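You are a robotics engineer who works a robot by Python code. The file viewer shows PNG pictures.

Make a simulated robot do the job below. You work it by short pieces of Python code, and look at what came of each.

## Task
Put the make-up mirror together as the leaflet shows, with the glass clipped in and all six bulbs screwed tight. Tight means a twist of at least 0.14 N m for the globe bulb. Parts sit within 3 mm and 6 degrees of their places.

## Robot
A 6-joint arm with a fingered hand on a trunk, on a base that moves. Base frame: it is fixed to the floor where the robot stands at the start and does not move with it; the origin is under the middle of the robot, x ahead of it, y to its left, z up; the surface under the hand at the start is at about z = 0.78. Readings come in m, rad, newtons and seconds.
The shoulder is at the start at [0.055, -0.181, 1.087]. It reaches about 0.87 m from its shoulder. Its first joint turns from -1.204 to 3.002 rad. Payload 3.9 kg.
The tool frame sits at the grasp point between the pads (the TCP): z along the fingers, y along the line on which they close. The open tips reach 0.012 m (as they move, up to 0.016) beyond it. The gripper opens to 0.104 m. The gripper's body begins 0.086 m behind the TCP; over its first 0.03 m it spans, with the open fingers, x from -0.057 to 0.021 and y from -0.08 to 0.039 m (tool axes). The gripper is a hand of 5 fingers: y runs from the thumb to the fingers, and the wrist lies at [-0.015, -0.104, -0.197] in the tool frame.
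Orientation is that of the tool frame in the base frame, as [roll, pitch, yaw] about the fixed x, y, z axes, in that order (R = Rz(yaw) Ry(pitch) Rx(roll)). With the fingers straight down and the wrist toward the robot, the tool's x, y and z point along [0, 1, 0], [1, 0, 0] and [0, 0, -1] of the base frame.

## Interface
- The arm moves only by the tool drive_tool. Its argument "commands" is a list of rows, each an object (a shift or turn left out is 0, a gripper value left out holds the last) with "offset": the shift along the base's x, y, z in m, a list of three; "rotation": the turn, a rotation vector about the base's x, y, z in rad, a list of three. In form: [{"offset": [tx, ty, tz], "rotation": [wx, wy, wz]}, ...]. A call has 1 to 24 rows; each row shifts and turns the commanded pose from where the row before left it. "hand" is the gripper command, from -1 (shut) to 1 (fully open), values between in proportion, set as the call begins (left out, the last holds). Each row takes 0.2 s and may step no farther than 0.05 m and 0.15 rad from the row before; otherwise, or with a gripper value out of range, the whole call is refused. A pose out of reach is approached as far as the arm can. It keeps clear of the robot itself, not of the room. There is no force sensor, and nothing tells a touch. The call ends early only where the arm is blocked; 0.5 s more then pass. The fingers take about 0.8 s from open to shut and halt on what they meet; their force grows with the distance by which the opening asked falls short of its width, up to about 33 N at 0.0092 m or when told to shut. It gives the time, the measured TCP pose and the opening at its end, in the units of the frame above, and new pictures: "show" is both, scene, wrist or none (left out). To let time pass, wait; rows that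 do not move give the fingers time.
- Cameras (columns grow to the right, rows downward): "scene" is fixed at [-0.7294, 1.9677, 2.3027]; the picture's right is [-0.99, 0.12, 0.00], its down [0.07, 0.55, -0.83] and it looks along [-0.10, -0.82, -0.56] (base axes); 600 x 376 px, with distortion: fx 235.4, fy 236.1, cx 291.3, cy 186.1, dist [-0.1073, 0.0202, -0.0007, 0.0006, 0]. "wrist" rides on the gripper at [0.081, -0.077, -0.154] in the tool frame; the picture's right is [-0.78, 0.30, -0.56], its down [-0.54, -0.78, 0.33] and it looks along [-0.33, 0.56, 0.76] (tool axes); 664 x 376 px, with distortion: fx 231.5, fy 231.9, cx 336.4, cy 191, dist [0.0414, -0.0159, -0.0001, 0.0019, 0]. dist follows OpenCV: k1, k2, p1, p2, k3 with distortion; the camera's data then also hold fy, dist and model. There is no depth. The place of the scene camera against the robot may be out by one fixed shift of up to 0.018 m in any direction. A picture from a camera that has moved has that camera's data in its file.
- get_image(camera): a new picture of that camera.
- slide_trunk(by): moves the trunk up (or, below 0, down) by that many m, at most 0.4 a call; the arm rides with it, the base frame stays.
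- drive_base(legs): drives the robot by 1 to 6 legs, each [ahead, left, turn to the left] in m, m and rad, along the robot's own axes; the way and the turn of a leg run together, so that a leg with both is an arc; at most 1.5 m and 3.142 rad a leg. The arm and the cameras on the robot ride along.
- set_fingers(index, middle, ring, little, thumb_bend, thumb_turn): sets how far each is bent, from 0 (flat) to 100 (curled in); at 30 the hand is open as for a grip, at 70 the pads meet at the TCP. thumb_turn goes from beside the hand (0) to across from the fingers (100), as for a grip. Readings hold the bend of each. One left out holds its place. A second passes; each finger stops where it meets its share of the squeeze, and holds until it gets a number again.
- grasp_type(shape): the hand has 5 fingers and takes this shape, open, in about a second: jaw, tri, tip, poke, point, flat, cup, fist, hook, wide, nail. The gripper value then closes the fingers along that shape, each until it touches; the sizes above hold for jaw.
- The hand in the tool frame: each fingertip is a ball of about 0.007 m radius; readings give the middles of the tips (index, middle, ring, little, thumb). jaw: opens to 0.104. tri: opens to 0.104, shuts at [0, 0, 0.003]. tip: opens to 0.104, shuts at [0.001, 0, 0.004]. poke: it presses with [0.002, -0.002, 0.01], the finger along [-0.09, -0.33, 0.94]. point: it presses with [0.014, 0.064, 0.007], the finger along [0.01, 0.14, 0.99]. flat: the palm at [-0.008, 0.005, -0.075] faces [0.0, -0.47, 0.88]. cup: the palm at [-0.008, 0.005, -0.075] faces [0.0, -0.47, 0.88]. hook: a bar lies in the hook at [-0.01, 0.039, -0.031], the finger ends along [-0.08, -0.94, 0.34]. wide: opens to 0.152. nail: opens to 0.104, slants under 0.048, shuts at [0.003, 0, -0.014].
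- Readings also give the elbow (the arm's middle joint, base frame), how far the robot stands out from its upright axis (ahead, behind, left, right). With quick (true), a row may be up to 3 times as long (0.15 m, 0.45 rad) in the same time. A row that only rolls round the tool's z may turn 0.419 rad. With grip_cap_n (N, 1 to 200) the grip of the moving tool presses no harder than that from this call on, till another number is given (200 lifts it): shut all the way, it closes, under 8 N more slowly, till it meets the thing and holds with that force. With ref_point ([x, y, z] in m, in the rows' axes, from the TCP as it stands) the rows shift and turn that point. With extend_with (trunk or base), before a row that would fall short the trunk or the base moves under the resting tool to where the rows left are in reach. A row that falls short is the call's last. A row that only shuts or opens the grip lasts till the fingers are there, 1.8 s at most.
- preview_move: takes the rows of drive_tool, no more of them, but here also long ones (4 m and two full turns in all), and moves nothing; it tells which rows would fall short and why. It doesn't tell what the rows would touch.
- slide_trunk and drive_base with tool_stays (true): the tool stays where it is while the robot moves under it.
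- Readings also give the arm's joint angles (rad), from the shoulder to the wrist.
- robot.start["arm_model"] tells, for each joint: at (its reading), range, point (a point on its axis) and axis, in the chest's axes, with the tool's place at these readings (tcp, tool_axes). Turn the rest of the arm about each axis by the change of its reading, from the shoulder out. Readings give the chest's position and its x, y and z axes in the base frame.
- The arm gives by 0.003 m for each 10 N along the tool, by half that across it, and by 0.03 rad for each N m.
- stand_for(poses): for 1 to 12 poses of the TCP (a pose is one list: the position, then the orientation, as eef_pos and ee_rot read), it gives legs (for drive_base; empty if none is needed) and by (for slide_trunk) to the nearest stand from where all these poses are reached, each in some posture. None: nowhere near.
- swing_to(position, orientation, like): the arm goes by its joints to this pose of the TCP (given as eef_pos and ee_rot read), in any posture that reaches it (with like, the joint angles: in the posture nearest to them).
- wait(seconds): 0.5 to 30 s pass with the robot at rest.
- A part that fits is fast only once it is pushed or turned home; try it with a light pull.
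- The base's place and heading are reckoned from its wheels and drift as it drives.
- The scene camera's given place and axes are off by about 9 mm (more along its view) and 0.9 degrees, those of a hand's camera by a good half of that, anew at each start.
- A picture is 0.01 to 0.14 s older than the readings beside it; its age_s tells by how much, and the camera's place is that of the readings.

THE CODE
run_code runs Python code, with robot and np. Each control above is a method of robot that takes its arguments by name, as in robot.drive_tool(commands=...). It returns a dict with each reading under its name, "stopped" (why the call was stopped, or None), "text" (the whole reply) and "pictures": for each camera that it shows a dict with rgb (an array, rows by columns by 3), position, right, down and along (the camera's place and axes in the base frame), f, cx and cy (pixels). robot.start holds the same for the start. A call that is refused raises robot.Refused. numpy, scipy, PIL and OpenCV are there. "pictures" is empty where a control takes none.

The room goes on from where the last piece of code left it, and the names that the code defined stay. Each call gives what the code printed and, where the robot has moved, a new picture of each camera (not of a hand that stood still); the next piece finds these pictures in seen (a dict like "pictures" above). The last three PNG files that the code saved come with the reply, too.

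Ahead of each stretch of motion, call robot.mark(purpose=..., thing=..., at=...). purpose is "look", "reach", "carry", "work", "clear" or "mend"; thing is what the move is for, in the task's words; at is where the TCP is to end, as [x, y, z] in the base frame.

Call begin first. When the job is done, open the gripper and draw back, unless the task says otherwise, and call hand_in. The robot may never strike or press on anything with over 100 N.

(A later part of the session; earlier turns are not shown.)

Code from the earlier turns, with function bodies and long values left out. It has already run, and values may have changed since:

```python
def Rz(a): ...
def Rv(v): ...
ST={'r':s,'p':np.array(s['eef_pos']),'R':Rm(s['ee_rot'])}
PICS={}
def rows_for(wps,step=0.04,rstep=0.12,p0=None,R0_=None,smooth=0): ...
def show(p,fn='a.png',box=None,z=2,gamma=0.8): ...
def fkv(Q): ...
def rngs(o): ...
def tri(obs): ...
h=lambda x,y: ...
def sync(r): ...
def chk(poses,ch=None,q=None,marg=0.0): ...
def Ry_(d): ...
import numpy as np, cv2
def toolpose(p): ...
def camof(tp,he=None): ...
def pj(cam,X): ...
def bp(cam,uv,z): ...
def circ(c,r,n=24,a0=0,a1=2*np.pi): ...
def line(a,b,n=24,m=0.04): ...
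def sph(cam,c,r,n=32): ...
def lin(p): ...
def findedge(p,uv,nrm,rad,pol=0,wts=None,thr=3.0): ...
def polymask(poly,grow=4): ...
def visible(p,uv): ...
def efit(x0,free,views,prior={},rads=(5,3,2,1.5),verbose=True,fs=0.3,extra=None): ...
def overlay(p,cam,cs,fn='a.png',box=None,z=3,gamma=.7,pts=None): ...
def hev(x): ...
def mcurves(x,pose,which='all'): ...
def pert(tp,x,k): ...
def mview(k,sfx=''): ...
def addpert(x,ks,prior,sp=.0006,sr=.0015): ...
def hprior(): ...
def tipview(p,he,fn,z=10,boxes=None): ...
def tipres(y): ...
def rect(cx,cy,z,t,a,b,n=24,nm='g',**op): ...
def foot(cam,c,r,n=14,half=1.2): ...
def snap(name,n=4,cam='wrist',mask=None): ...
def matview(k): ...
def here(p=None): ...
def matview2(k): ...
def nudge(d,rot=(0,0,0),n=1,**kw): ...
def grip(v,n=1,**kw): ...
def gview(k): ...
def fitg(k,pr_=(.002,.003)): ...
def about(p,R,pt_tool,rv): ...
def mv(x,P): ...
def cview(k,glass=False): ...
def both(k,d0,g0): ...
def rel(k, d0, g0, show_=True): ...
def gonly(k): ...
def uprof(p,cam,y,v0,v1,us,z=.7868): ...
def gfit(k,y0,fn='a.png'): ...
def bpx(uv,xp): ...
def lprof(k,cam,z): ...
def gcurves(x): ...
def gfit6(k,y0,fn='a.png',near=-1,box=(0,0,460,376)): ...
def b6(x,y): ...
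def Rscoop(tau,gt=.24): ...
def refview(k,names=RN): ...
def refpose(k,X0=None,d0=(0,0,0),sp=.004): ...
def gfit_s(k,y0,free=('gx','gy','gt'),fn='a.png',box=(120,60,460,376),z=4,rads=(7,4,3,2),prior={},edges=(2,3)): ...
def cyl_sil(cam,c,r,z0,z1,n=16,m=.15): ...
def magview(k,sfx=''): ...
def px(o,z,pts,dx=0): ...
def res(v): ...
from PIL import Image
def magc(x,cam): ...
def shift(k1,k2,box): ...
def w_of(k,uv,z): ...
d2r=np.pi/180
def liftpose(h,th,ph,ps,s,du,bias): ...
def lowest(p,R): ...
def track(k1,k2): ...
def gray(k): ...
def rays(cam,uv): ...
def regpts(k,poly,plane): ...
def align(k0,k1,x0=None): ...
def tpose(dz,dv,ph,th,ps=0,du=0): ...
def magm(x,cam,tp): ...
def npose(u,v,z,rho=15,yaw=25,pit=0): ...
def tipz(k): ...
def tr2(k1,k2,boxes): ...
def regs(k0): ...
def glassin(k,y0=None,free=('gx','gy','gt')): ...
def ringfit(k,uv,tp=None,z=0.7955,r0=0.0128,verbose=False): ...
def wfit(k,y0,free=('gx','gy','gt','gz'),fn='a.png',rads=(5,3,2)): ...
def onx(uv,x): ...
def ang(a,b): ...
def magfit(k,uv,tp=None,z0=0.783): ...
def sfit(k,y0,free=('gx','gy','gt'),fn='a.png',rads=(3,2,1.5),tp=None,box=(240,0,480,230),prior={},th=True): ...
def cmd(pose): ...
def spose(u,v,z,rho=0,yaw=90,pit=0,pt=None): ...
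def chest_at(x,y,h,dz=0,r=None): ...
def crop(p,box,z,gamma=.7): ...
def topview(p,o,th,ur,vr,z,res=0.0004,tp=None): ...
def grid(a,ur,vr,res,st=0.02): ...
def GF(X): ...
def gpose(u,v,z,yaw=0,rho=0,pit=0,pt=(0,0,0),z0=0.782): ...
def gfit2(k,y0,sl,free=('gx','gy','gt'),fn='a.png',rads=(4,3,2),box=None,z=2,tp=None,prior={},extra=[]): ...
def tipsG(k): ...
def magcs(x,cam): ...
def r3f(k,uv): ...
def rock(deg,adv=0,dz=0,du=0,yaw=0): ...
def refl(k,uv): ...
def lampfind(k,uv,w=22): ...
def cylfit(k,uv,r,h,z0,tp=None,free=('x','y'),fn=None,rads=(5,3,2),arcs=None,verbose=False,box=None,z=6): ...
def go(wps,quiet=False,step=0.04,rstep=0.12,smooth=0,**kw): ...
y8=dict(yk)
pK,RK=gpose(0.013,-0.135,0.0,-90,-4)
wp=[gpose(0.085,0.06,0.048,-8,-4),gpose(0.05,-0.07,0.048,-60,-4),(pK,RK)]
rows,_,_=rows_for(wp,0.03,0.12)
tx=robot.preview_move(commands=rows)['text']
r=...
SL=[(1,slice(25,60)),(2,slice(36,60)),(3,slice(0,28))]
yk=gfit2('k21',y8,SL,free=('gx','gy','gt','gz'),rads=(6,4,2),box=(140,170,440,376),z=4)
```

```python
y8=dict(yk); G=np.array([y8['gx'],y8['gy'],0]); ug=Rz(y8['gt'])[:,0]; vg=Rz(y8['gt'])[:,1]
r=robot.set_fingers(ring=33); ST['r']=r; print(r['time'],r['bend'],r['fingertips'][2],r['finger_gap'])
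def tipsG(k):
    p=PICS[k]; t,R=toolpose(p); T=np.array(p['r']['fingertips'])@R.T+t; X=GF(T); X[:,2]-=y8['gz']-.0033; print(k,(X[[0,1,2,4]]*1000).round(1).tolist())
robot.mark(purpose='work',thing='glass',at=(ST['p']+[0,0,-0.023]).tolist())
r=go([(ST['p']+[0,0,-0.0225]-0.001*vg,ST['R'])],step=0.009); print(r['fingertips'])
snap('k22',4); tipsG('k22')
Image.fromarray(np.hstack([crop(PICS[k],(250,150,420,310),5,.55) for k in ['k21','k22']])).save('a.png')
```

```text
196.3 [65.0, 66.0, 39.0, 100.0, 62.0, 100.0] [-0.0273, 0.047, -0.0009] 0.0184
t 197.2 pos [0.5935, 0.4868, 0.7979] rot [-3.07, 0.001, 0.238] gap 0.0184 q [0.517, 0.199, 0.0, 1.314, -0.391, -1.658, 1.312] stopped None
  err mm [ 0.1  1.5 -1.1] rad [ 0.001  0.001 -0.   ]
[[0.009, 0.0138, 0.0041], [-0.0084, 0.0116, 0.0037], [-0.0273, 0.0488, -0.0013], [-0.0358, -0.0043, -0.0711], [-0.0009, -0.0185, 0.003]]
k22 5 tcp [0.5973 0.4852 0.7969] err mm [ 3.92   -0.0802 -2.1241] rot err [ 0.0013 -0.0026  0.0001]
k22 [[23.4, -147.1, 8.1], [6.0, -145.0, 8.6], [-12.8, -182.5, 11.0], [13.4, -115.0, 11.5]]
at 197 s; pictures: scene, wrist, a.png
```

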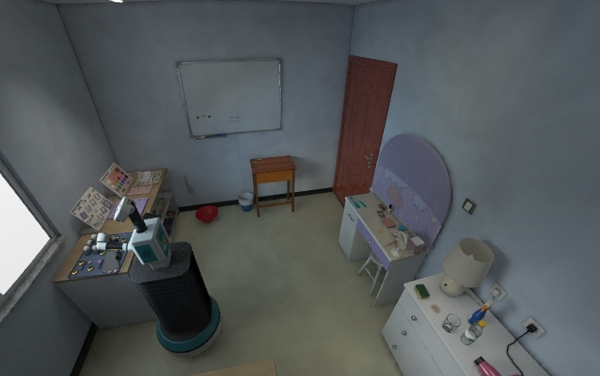

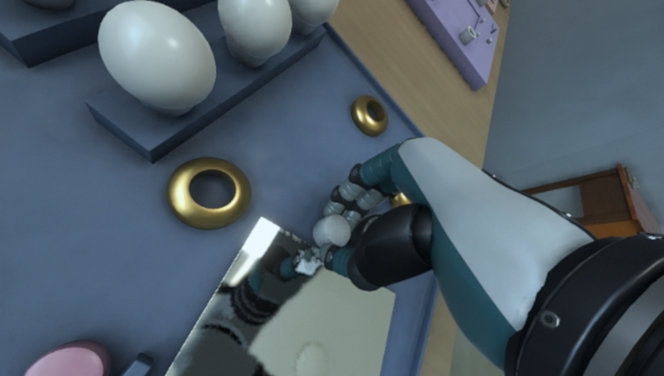

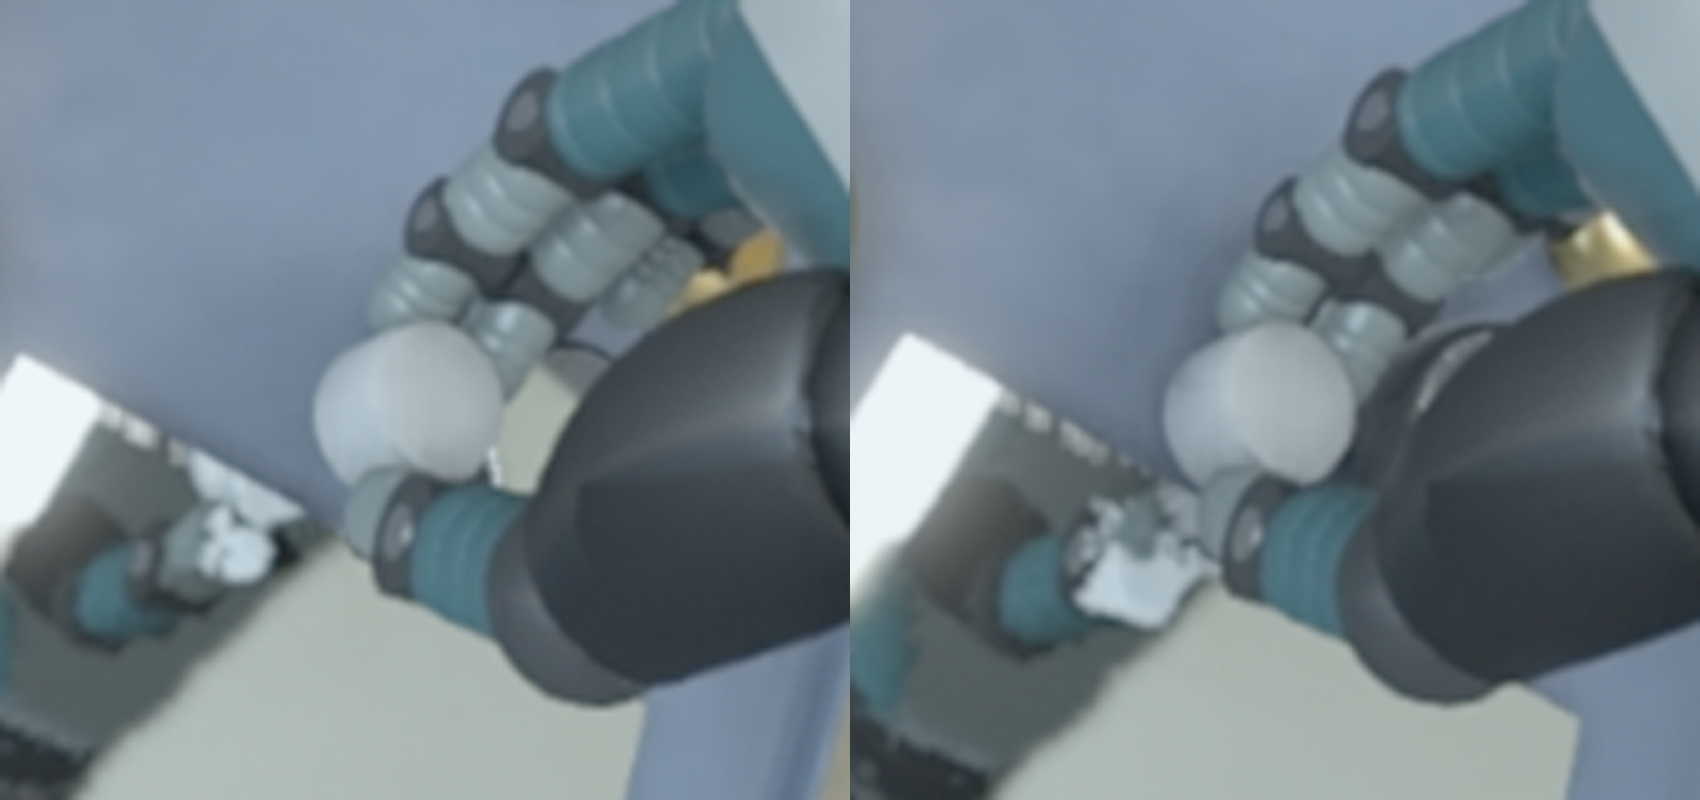

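```python
r=robot.set_fingers(ring=30); ST['r']=r; print(r['time'],r['bend'],r['fingertips'][2],r['finger_gap'])
NP=np.array([0,0.016,0.0135])
p_,R_=about(ST['p'],ST['R'],NP,2.5*d2r*ST['R'][:,0])
r=go([(p_+[0,0,-0.0095],R_)],step=0.005); print(r['fingertips'])
snap('k23',3); tipsG('k23')
r=go([(ST['p']+0.0075*vg,R_)],step=0.004); print(r['fingertips'])
snap('k24',3); tipsG('k24')
Image.fromarray(np.hstack([crop(PICS[k],(250,170,400,310),4,.55) for k in ['k22','k23','k24']])).save('a.png')
UR=(-.08,.14); VR=(-.2,-0.04)
Image.fromarray(np.hstack([grid(topview(PICS[k],G,y8['gt'],UR,VR,0.7865,res=.0003),UR,VR,.0003) for k in ['k22','k23','k24']])).save('c.png')
```

```text
198.1 [65.0, 67.0, 30.0, 100.0, 62.0, 100.0] [-0.0266, 0.0591, 0.0001] 0.0184
t 199.0 pos [0.595, 0.4829, 0.7967] rot [-3.039, -0.003, 0.237] gap 0.0149 q [0.529, 0.218, 0.0, 1.297, -0.337, -1.658, 1.314] stopped None
  err mm [ 1.4 -1.8  6.6] rad [-0.01  -0.005 -0.001]
[[0.009, 0.0124, 0.0036], [-0.0078, 0.0094, 0.0026], [-0.0266, 0.0591, 0.0001], [-0.0358, -0.0043, -0.0711], [-0.0011, -0.0159, 0.0016]]
k23 4 tcp [0.5969 0.485  0.7956] err mm [3.3174 0.2826 5.4636] rot err [-0.0069 -0.0068 -0.0035]
k23 [[22.9, -145.8, 7.1], [6.1, -142.9, 8.3], [-12.7, -192.6, 5.5], [12.8, -117.9, 12.0]]
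t 199.9 pos [0.5941, 0.4879, 0.797] rot [-3.037, -0.008, 0.237] gap 0.0149 q [0.522, 0.209, 0.0, 1.311, -0.346, -1.663, 1.318] stopped None
  err mm [ 2.3 -4.1  6.9] rad [-0.007 -0.01  -0.001]
[[0.0093, 0.0134, 0.0038], [-0.0073, 0.0094, 0.0037], [-0.0282, 0.063, 0.0009], [-0.0358, -0.0043, -0.0711], [-0.0019, -0.0149, 0.0016]]
k24 4 tcp [0.5972 0.4887 0.7977] err mm [ 5.4016 -3.3198  7.5532] rot err [-0.0048 -0.0124 -0.0059]
k24 [[24.4, -143.3, 8.9], [7.8, -139.3, 9.2], [-13.3, -192.8, 6.1], [13.2, -115.3, 14.0]]
at 200 s; pictures: scene, wrist, a.png, c.png
```

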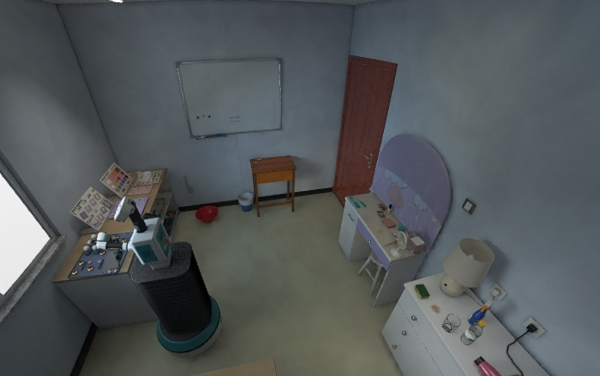

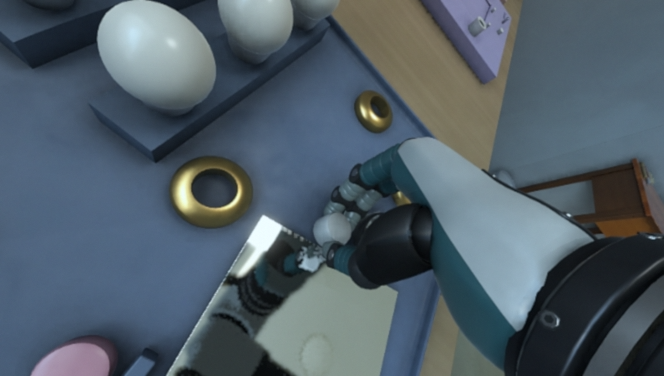

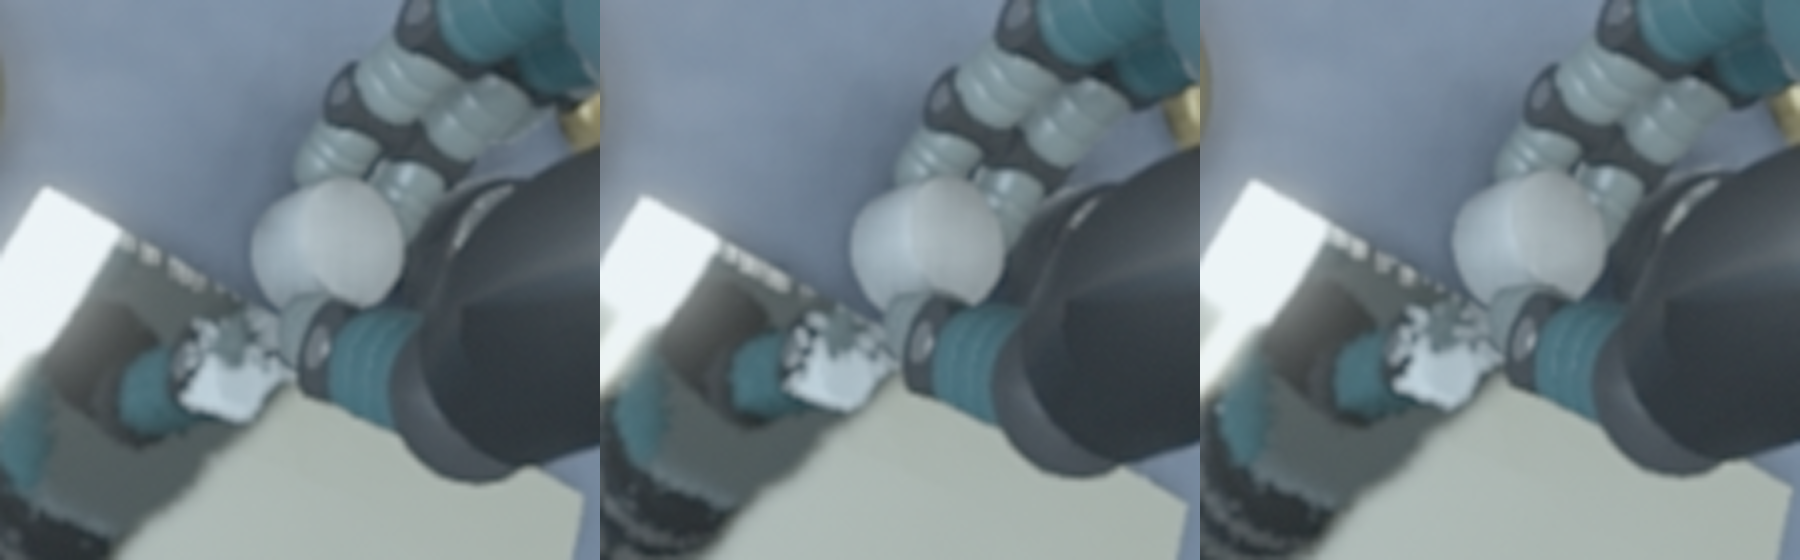

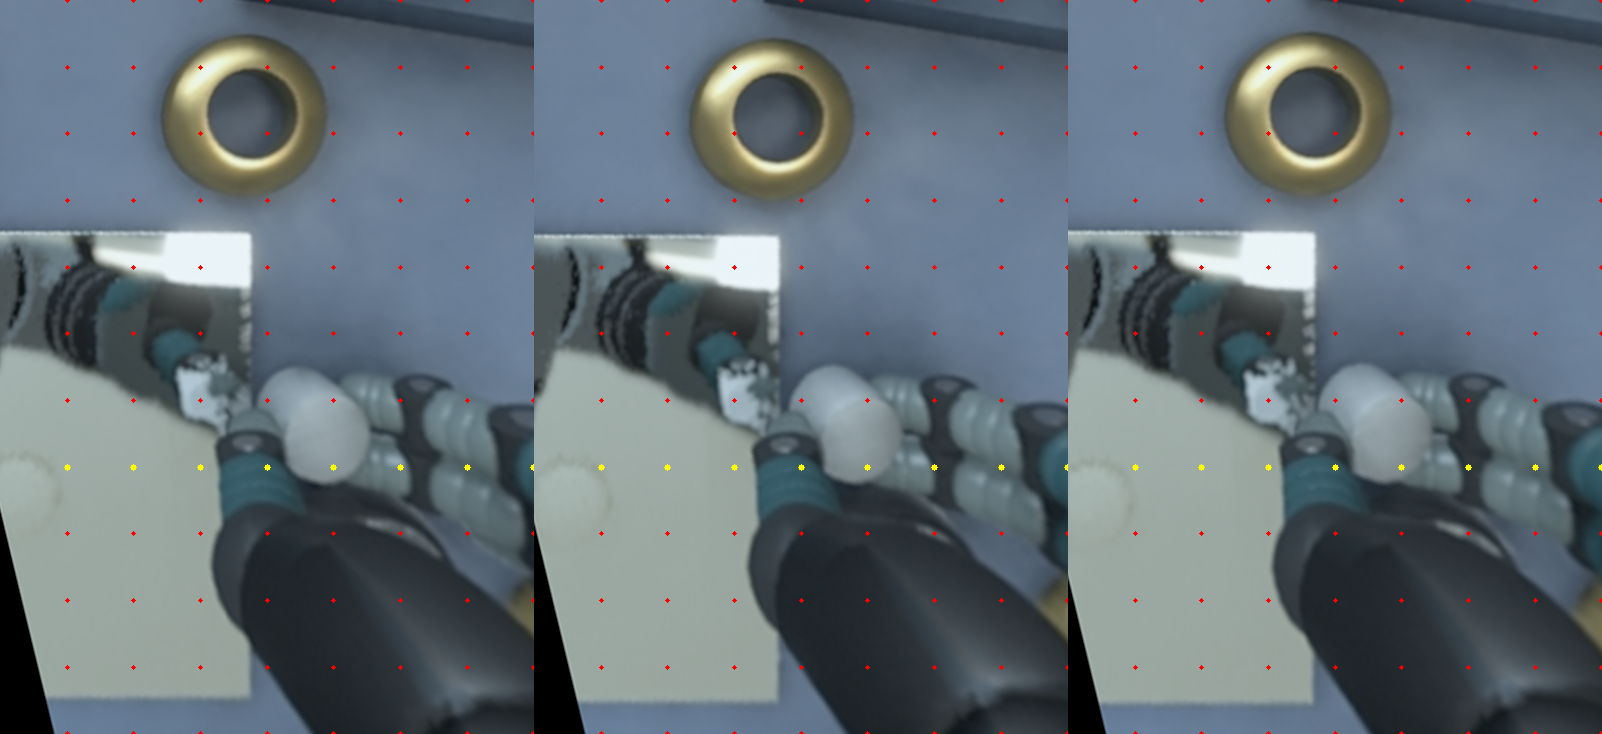

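```python
P0=ST['p'].copy(); R0=ST['R'].copy()
r=go([(P0+[0,0,0.0075]+0.0005*vg,R0),(P0+[0,0,0.0075]+0.001*vg,R0),(P0+[0,0,0.002]+0.0015*vg,R0),(P0+[0,0,0.002]+0.005*vg,R0)],step=0.01); print(r['fingertips'])
snap('k25',3); tipsG('k25')
Pc0,Rc0=ST['p'].copy(),ST['R'].copy()
RP=np.array([-0.027,0.060,0.0005]); KF=np.array([0,-0.0135,0.0140])
def rock(deg,adv=0,dz=0,du=0,yaw=0):
    p_,R_=about(Pc0,Rc0,RP,deg*d2r*Rc0[:,0])
    d=(Pc0+Rc0@KF)-(p_+R_@KF); p_=p_+(d@vg)*vg
    p_,R_=about(p_,R_,KF,yaw*d2r*np.array([0,0,1.]))
    return p_+adv*vg+du*ug+[0,0,dz],R_
r=go([rock(8,0.0005)],rstep=0.05); print(r['fingertips'])
snap('k26',3); tipsG('k26')
Image.fromarray(np.hstack([crop(PICS[k],(250,170,400,376),4,.7) for k in ['k24','k25','k26']])).save('a.png')
Image.fromarray(np.hstack([grid(topview(PICS[k],G,y8['gt'],UR,VR,0.7865,res=.0003),UR,VR,.0003) for k in ['k24','k25','k26']])).save('c.png')
```

```text
t 201.2 pos [0.5929, 0.4933, 0.7968] rot [-3.037, -0.003, 0.237] gap 0.015 q [0.52, 0.195, 0.0, 1.319, -0.36, -1.674, 1.316] stopped None
  err mm [ 2.2 -3.5  4.7] rad [-0.008 -0.005 -0.001]
[[0.0093, 0.0134, 0.0038], [-0.0076, 0.0109, 0.0047], [-0.0275, 0.0607, -0.0001], [-0.0358, -0.0043, -0.0711], [-0.0017, -0.0139, 0.0027]]
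k25 4 tcp [0.5951 0.4935 0.7962] err mm [ 4.4334 -3.3678  4.1007] rot err [-0.006  -0.0083 -0.0028]
k25 [[23.4, -138.1, 7.4], [6.5, -135.5, 6.7], [-13.4, -185.5, 6.1], [12.4, -111.0, 11.3]]
t 202.2 pos [0.5916, 0.4914, 0.8059] rot [-2.912, 0.008, 0.236] gap 0.015 q [0.557, 0.253, 0.0, 1.323, -0.19, -1.747, 1.297] stopped None
  err mm [ 0.7 -4.4  5.5] rad [-0.025  0.002 -0.002]
[[0.0093, 0.0134, 0.0038], [-0.0078, 0.0101, 0.0041], [-0.0269, 0.0611, 0.0016], [-0.0358, -0.0043, -0.0711], [-0.0013, -0.0152, 0.0019]]
k26 4 tcp [0.5946 0.4913 0.8041] err mm [ 3.699  -4.5369  3.6941] rot err [-0.0248 -0.0022 -0.0063]
k26 [[22.4, -139.4, 13.6], [5.3, -136.1, 14.1], [-14.1, -186.2, 5.1], [11.9, -112.0, 22.0]]
at 202 s; pictures: scene, wrist, a.png, c.png
```

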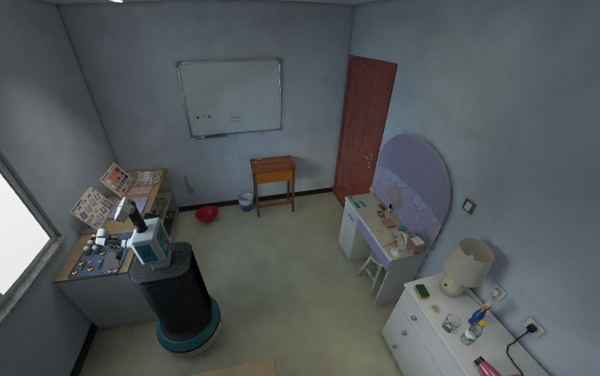

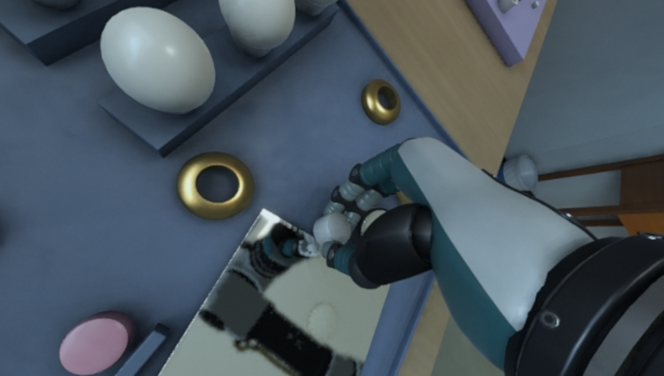

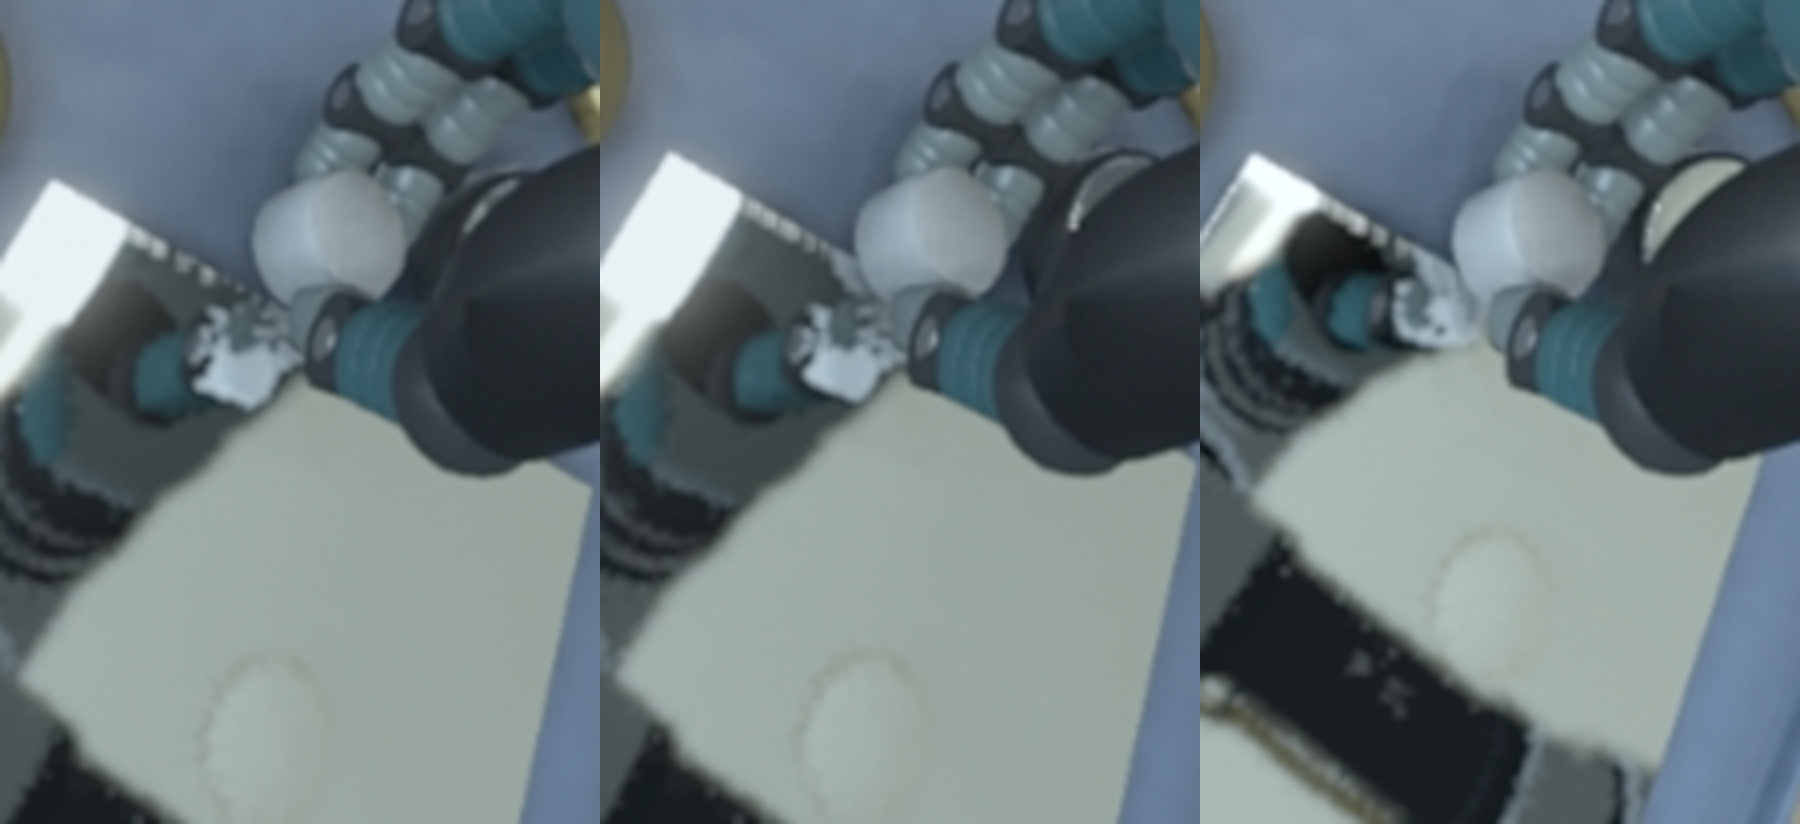

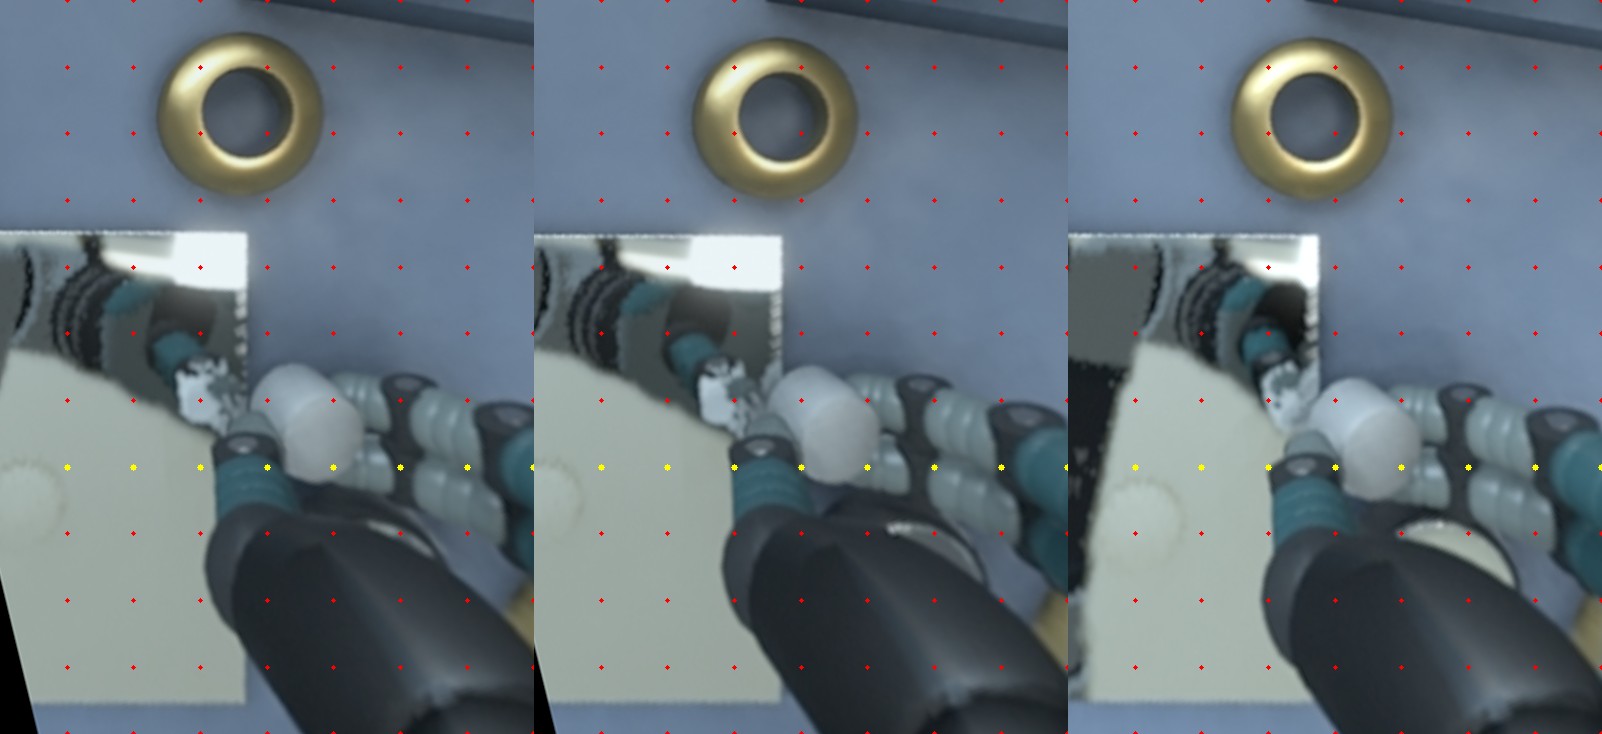

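```python
r=robot.wait(seconds=3); ST['r']=r; print(r['fingertips'])
snap('k27',4)
tr2('k26','k27',[('r3',(175,148,258,222)),('knob',(310,210,352,250)),('c2',(55,308,140,376)),('r1',(358,76,404,128)),('body',(480,10,540,66))])
def knobfit(k,fn=None,y0=None,free=('x','y','z','a','b')):
    p=PICS[k]; cam=camof((np.zeros(3),np.eye(3)))
    def cs(x):
        R=Rv([x['a'],x['b'],0]); c=np.array([x['x'],x['y'],x['z']])
        def C(z,a0,a1,n):
            X,T=circ([0,0,z],.0121,n,a0,a1); return X@R.T+c,T@R.T
        return [('bot',)+C(0.00915,-0.7,0.75,14)+(dict(),),('top',)+C(-0.00915,-0.6,3.9,36)+(dict(),)]
    y=efit(y0 or dict(x=0,y=0,z=0.004,a=0,b=0),list(free),[(p,lambda x:(cam,cs(x)))],rads=(4,3,2,1.5),verbose=False,prior={})
    print(k,{q:round(float(y[q])*1000,1) for q in y})
    if fn: overlay(p,cam,cs(y),fn,box=(300,200,365,262),z=9,gamma=.6)
    return y
for k,fn in [('k17','a.png'),('k18',None),('k19',None),('k22','b.png'),('k23',None),('k24',None),('k25',None),('k26','c.png')]:
    knobfit(k,fn)
```

```text
[[0.0093, 0.0134, 0.0038], [-0.0078, 0.0101, 0.0041], [-0.0268, 0.0598, 0.0013], [-0.0358, -0.0043, -0.0711], [-0.0013, -0.0152, 0.0019]]
k27 5 tcp [0.5954 0.4934 0.806 ] err mm [ 4.5179 -2.3633  5.6458] rot err [-0.0222 -0.0022 -0.0024]
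   r3 [ 1.41 -0.49] 0.998;   knob [0.05 0.  ] 0.999;   c2 [ 1.78 -1.17] 0.999;   r1 [ 0.83 -0.02] 0.999;   body [0.69 0.18] 0.999;
k17 {'x': 1.4, 'y': 1.3, 'z': 4.1, 'a': -81.8, 'b': 9.0}
k18 {'x': -11.3, 'y': 13.8, 'z': 28.8, 'a': -219.3, 'b': -120.3}
k19 {'x': 2.4, 'y': -2.7, 'z': 4.0, 'a': -7.8, 'b': 15.5}
k22 {'x': 3.1, 'y': -4.1, 'z': 2.4, 'a': -34.1, 'b': -26.2}
k23 {'x': 3.2, 'y': -3.7, 'z': 2.1, 'a': 81.6, 'b': 133.4}
k24 {'x': 3.3, 'y': -2.6, 'z': 1.9, 'a': 83.7, 'b': 122.1}
k25 {'x': 3.0, 'y': -1.8, 'z': 2.1, 'a': 115.9, 'b': 124.5}
k26 {'x': 3.1, 'y': -2.2, 'z': 2.7, 'a': 90.5, 'b': 122.3}
at 205 s; pictures: scene, wrist, a.png, b.png, c.png
```

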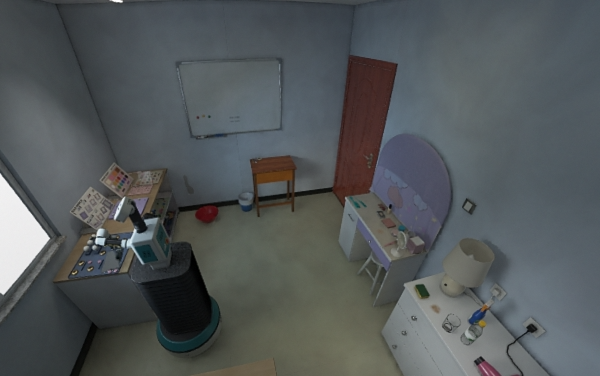

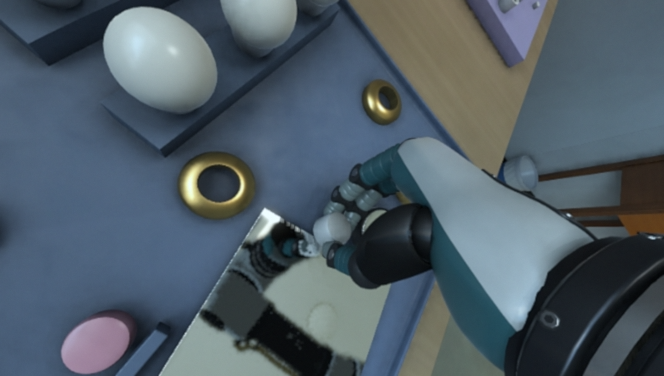

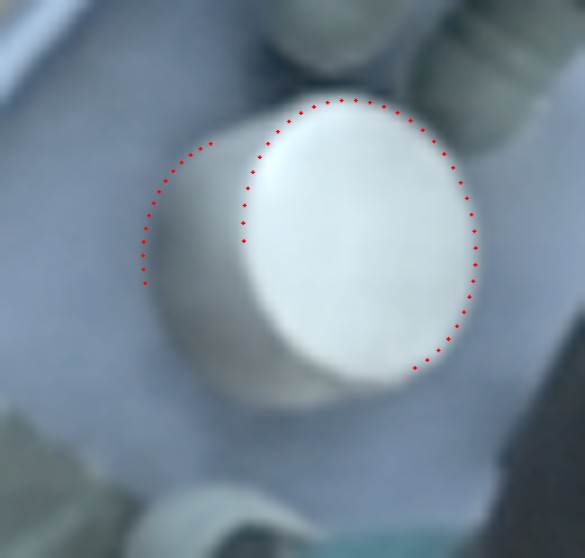

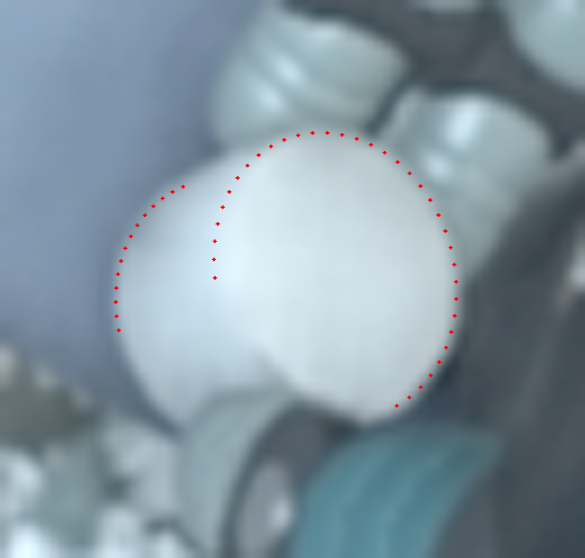

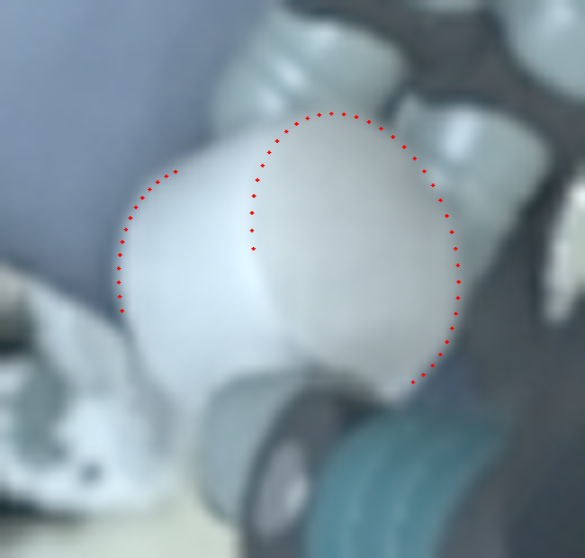

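```python
off=np.array([-0.0035,0.0,0.0012]); Z0=y8['gz']-.0033
def kp(u,v,z,rho,yaw=-90,pt=(0,0,0)):
    p_,R_=gpose(u,v,z,yaw,rho,pt=pt,z0=Z0); return p_+off,R_
robot.mark(purpose='mend',thing='dimmer knob, as a tool to raise the glass',at=kp(0.010,-0.133,0.016,2.5)[0].tolist())
r=go([kp(0.010,-0.132,0.023,-6),kp(0.010,-0.133,0.0160,2.5)],rstep=0.08)
snap('k28',3); tipsG('k28')
r=robot.set_fingers(index=57,middle=58,thumb_bend=55); ST['r']=r; print(r['bend'],r['fingertips'],r['finger_gap'])
snap('k29',4); tipsG('k29'); knobfit('k29','b.png')
Image.fromarray(np.hstack([crop(PICS[k],(250,170,400,310),5,.6) for k in ['k28','k29']])).save('a.png')
```

```text
t 206.4 pos [0.5903, 0.4867, 0.801] rot [3.096, 0.0, 0.238] gap 0.0151 q [0.487, 0.155, 0.0, 1.321, -0.541, -1.618, 1.332] stopped None
  err mm [0.9 1.8 0.1] rad [-0.002 -0.     0.002]
k28 4 tcp [0.5929 0.4866 0.8001] err mm [ 3.4527  1.674  -0.8103] rot err [ 0.0022 -0.0029 -0.    ]
k28 [[19.7, -144.9, 13.2], [2.6, -141.6, 12.7], [-15.0, -185.2, 15.0], [9.1, -116.3, 13.8]]
[56.0, 57.0, 34.0, 100.0, 55.0, 100.0] [[0.007, 0.0254, 0.0039], [-0.0103, 0.0242, 0.0026], [-0.0253, 0.0537, 0.0036], [-0.0358, -0.0043, -0.0711], [-0.0042, -0.0281, 0.0026]] 0.04
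k29 5 tcp [0.593  0.4865 0.8001] err mm [ 3.5362  1.6588 -0.8288] rot err [ 0.0041 -0.0035 -0.0001]
k29 [[17.4, -156.9, 13.5], [0.1, -155.7, 14.7], [-14.9, -185.2, 14.8], [6.2, -103.4, 12.6]]
k29 {'x': 4.5, 'y': -4.8, 'z': -8.6, 'a': 753.2, 'b': 208.4}
at 207 s; pictures: scene, wrist, b.png, a.png
```

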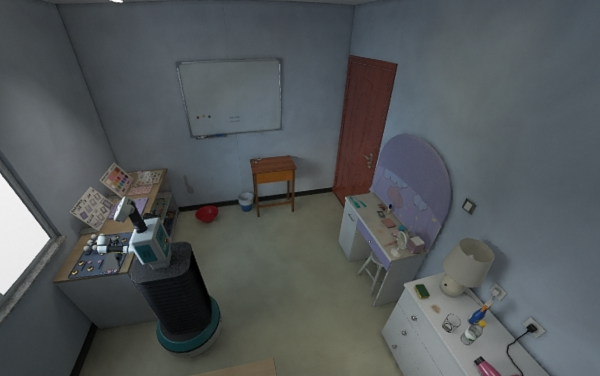

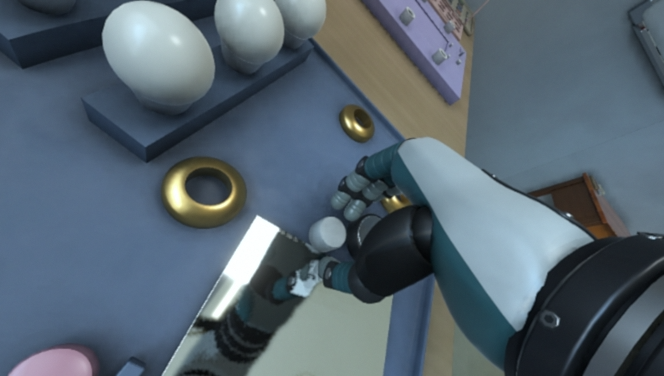

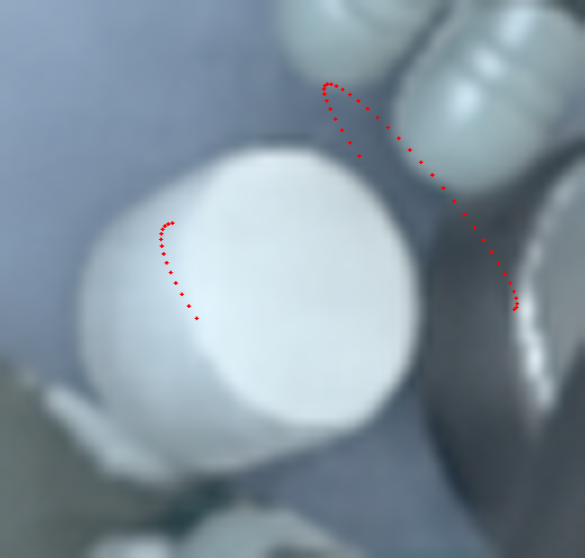

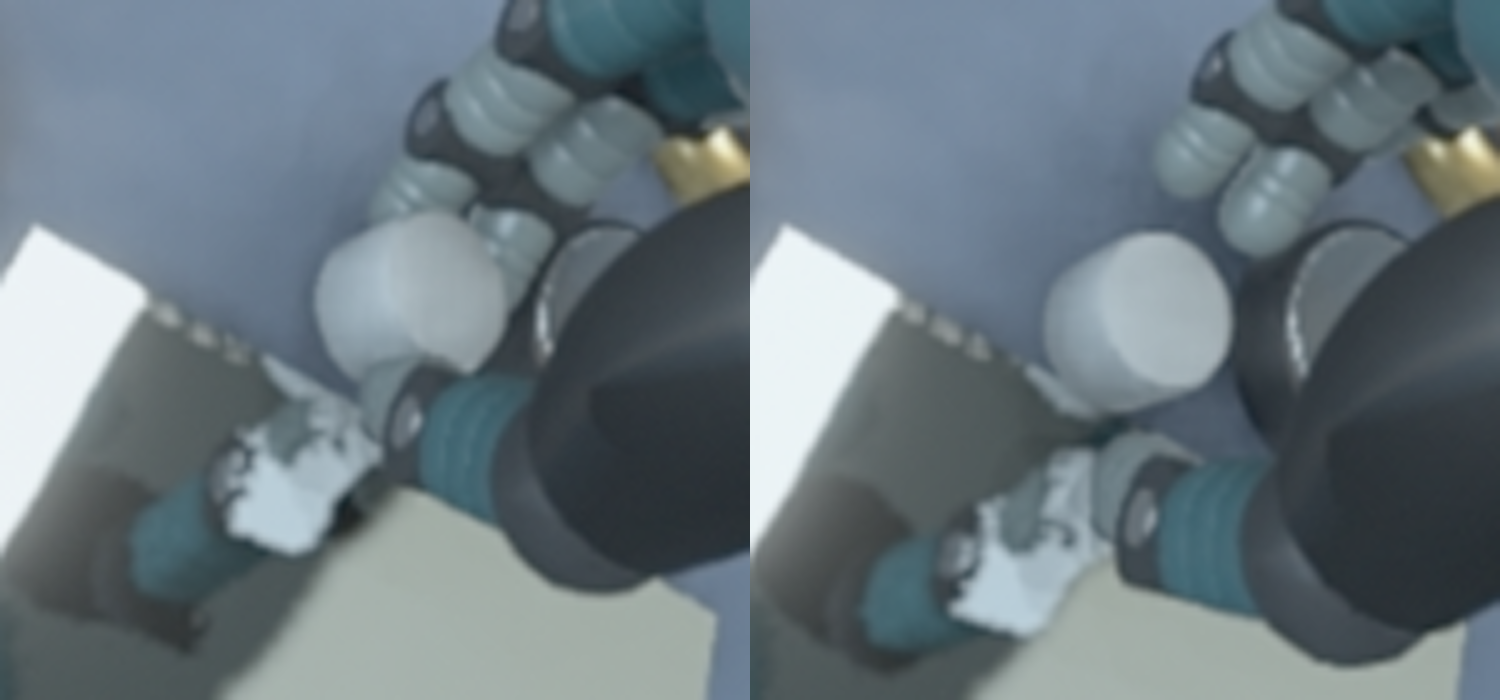

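```python
kn=cylfit('k29',(331,232),.0121,.0183,Z0,free=('x','y','z'),fn='b.png',verbose=True)
t,R=toolpose(PICS['k29']); c=np.array([kn['x'],kn['y'],kn['z']]); print(GF(c),Z0,'tool',(c-t)@R)
yk=gfit2('k29',y8,[(1,slice(40,60)),(2,slice(42,60)),(2,slice(0,5)),(3,slice(0,22))],free=('gx','gy','gt','gz'),rads=(4,3,2),fn=None)
_,o,Rg=gcurves(yk); print('knob in glass',(c-o)@Rg)
```

```text
n 50 med|r| 0.219 rms 0.508
  x=595.67(0.42) y=492.57(0.77) z=784.02(1.12)
[ 0.0145 -0.1262  0.784 ] 0.7836990748842874 tool [ 0.004  -0.0059  0.0158]
n 54 med|r| 0.138 rms 0.63
  gx=551.76(0.21) gy=613.02(0.29) gt=229.79(3.46) gz=786.51(0.24)
[[18.5, -158.0, 10.7], [1.2, -156.9, 11.9], [-13.7, -186.5, 12.0], [7.0, -104.6, 9.8]]
knob in glass [ 0.0153 -0.1273 -0.0025]
at 207 s; pictures: b.png
```

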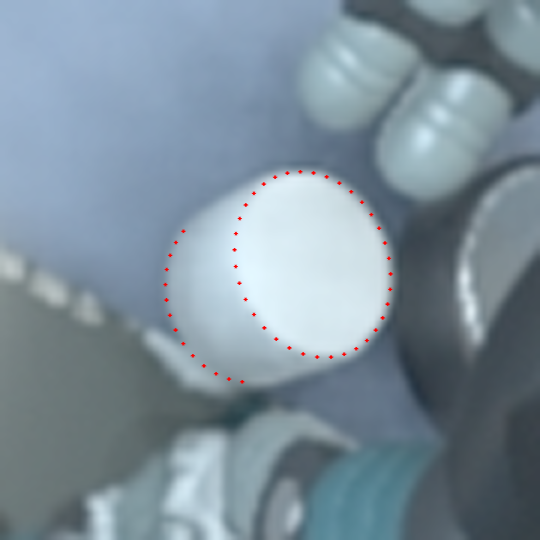

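```python
robot.mark(purpose='work',thing='glass',at=(ST['p']+0.034*ug+0.012*vg+[0,0,0.008]).tolist())
p_,R_=about(ST['p'],ST['R'],np.array([0,-0.018,0.003]),1.2*d2r*ST['R'][:,0])
go([(p_+0.0065*ug+0.002*vg,R_)])
Pc0,Rc0=ST['p'].copy(),ST['R'].copy(); KF=np.array([-0.003,-0.015,0.016])
def lf(z,adv,roll,sw=0):
    p_,R_=about(Pc0,Rc0,KF,roll*d2r*Rc0[:,0]); p_,R_=about(p_,R_,KF,sw*np.array([0,0,1.]))
    rel=np.array([0.019,-0.243]); c,s_=np.cos(sw),np.sin(sw); d=np.array([c*rel[0]-s_*rel[1],s_*rel[0]+c*rel[1]])-rel
    return p_+adv*(Rz(sw)@vg)+d[0]*ug+d[1]*vg+[0,0,z],R_
wp=[lf(0,.003,2),lf(0,.006,4),lf(.004,.007,6),lf(.015,.0085,8),lf(.029,.0105,9,0.01),lf(.030,.0115,9,0.07),lf(.026,.012,9,0.118),lf(.016,.0115,8,0.118),lf(.009,.009,7,0.118)]
rows,_,_=rows_for(wp,0.04,0.12); tx=robot.preview_move(commands=rows)['text']; print(len(rows),tx)
if 'every row' in tx:
    r=robot.set_fingers(index=74,middle=74,thumb_bend=72); ST['r']=r; print(r['bend'],r['fingertips'],r['finger_gap'])
    pa=robot.get_image(camera='wrist')['pictures']['wrist']
    if r['finger_gap']<0.024:
        r=go(wp,show='wrist'); print(r['fingertips']); pb=r['pictures']['wrist']
    snap('k30',4); tipsG('k30')
    Image.fromarray(np.hstack([crop(q,(170,150,430,376),3,.6) for q in [pa,PICS['k30']]])).save('a.png')
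    UR=(-.09,.15); VR=(-.2,0.0)
    Image.fromarray(grid(topview(PICS['k30'],G,y8['gt'],UR,VR,0.7865,res=.0003),UR,VR,.0003)).save('c.png')
```

```text
t 207.9 pos [0.5961, 0.4902, 0.7997] rot [3.119, 0.003, 0.238] gap 0.0387 q [0.513, 0.155, 0.0, 1.292, -0.522, -1.62, 1.33] stopped None
  err mm [ 0.8  1.9 -0.8] rad [-0.001  0.003  0.002]
9 every row is in reach
fingertips at the last pose, as now bent (base frame): [[0.637, 0.486, 0.802], [0.62, 0.482, 0.801], [0.616, 0.448, 0.799], [0.589, 0.493, 0.879], [0.609, 0.531, 0.808]]
[64.0, 66.0, 34.0, 100.0, 69.0, 100.0] [[0.007, 0.0149, 0.0043], [-0.0129, 0.0137, 0.0019], [-0.0253, 0.0537, 0.0036], [-0.0358, -0.0043, -0.0711], [-0.002, -0.0165, 0.0047]] 0.0186
t 211.3 pos [0.6194, 0.5075, 0.8077] rot [-3.044, -0.003, 0.356] gap 0.0184 q [0.588, 0.169, 0.0, 1.255, -0.375, -1.611, 1.211] stopped None
  err mm [-1.7  1.2  0.1] rad [-0.001 -0.003  0.002]
[[0.0077, 0.016, 0.0037], [-0.0129, 0.0137, 0.0019], [-0.0253, 0.0537, 0.0036], [-0.0358, -0.0043, -0.0711], [-0.0014, -0.0159, 0.0056]]
k30 5 tcp [0.6239 0.5087 0.8074] err mm [ 2.7474  2.4012 -0.2369] rot err [ 0.0036 -0.0067  0.0006]
k30 [[55.2, -131.6, 18.5], [34.5, -132.0, 20.3], [26.9, -172.8, 14.5], [42.4, -101.0, 19.7]]
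at 211 s; pictures: scene, wrist, a.png, c.png
```

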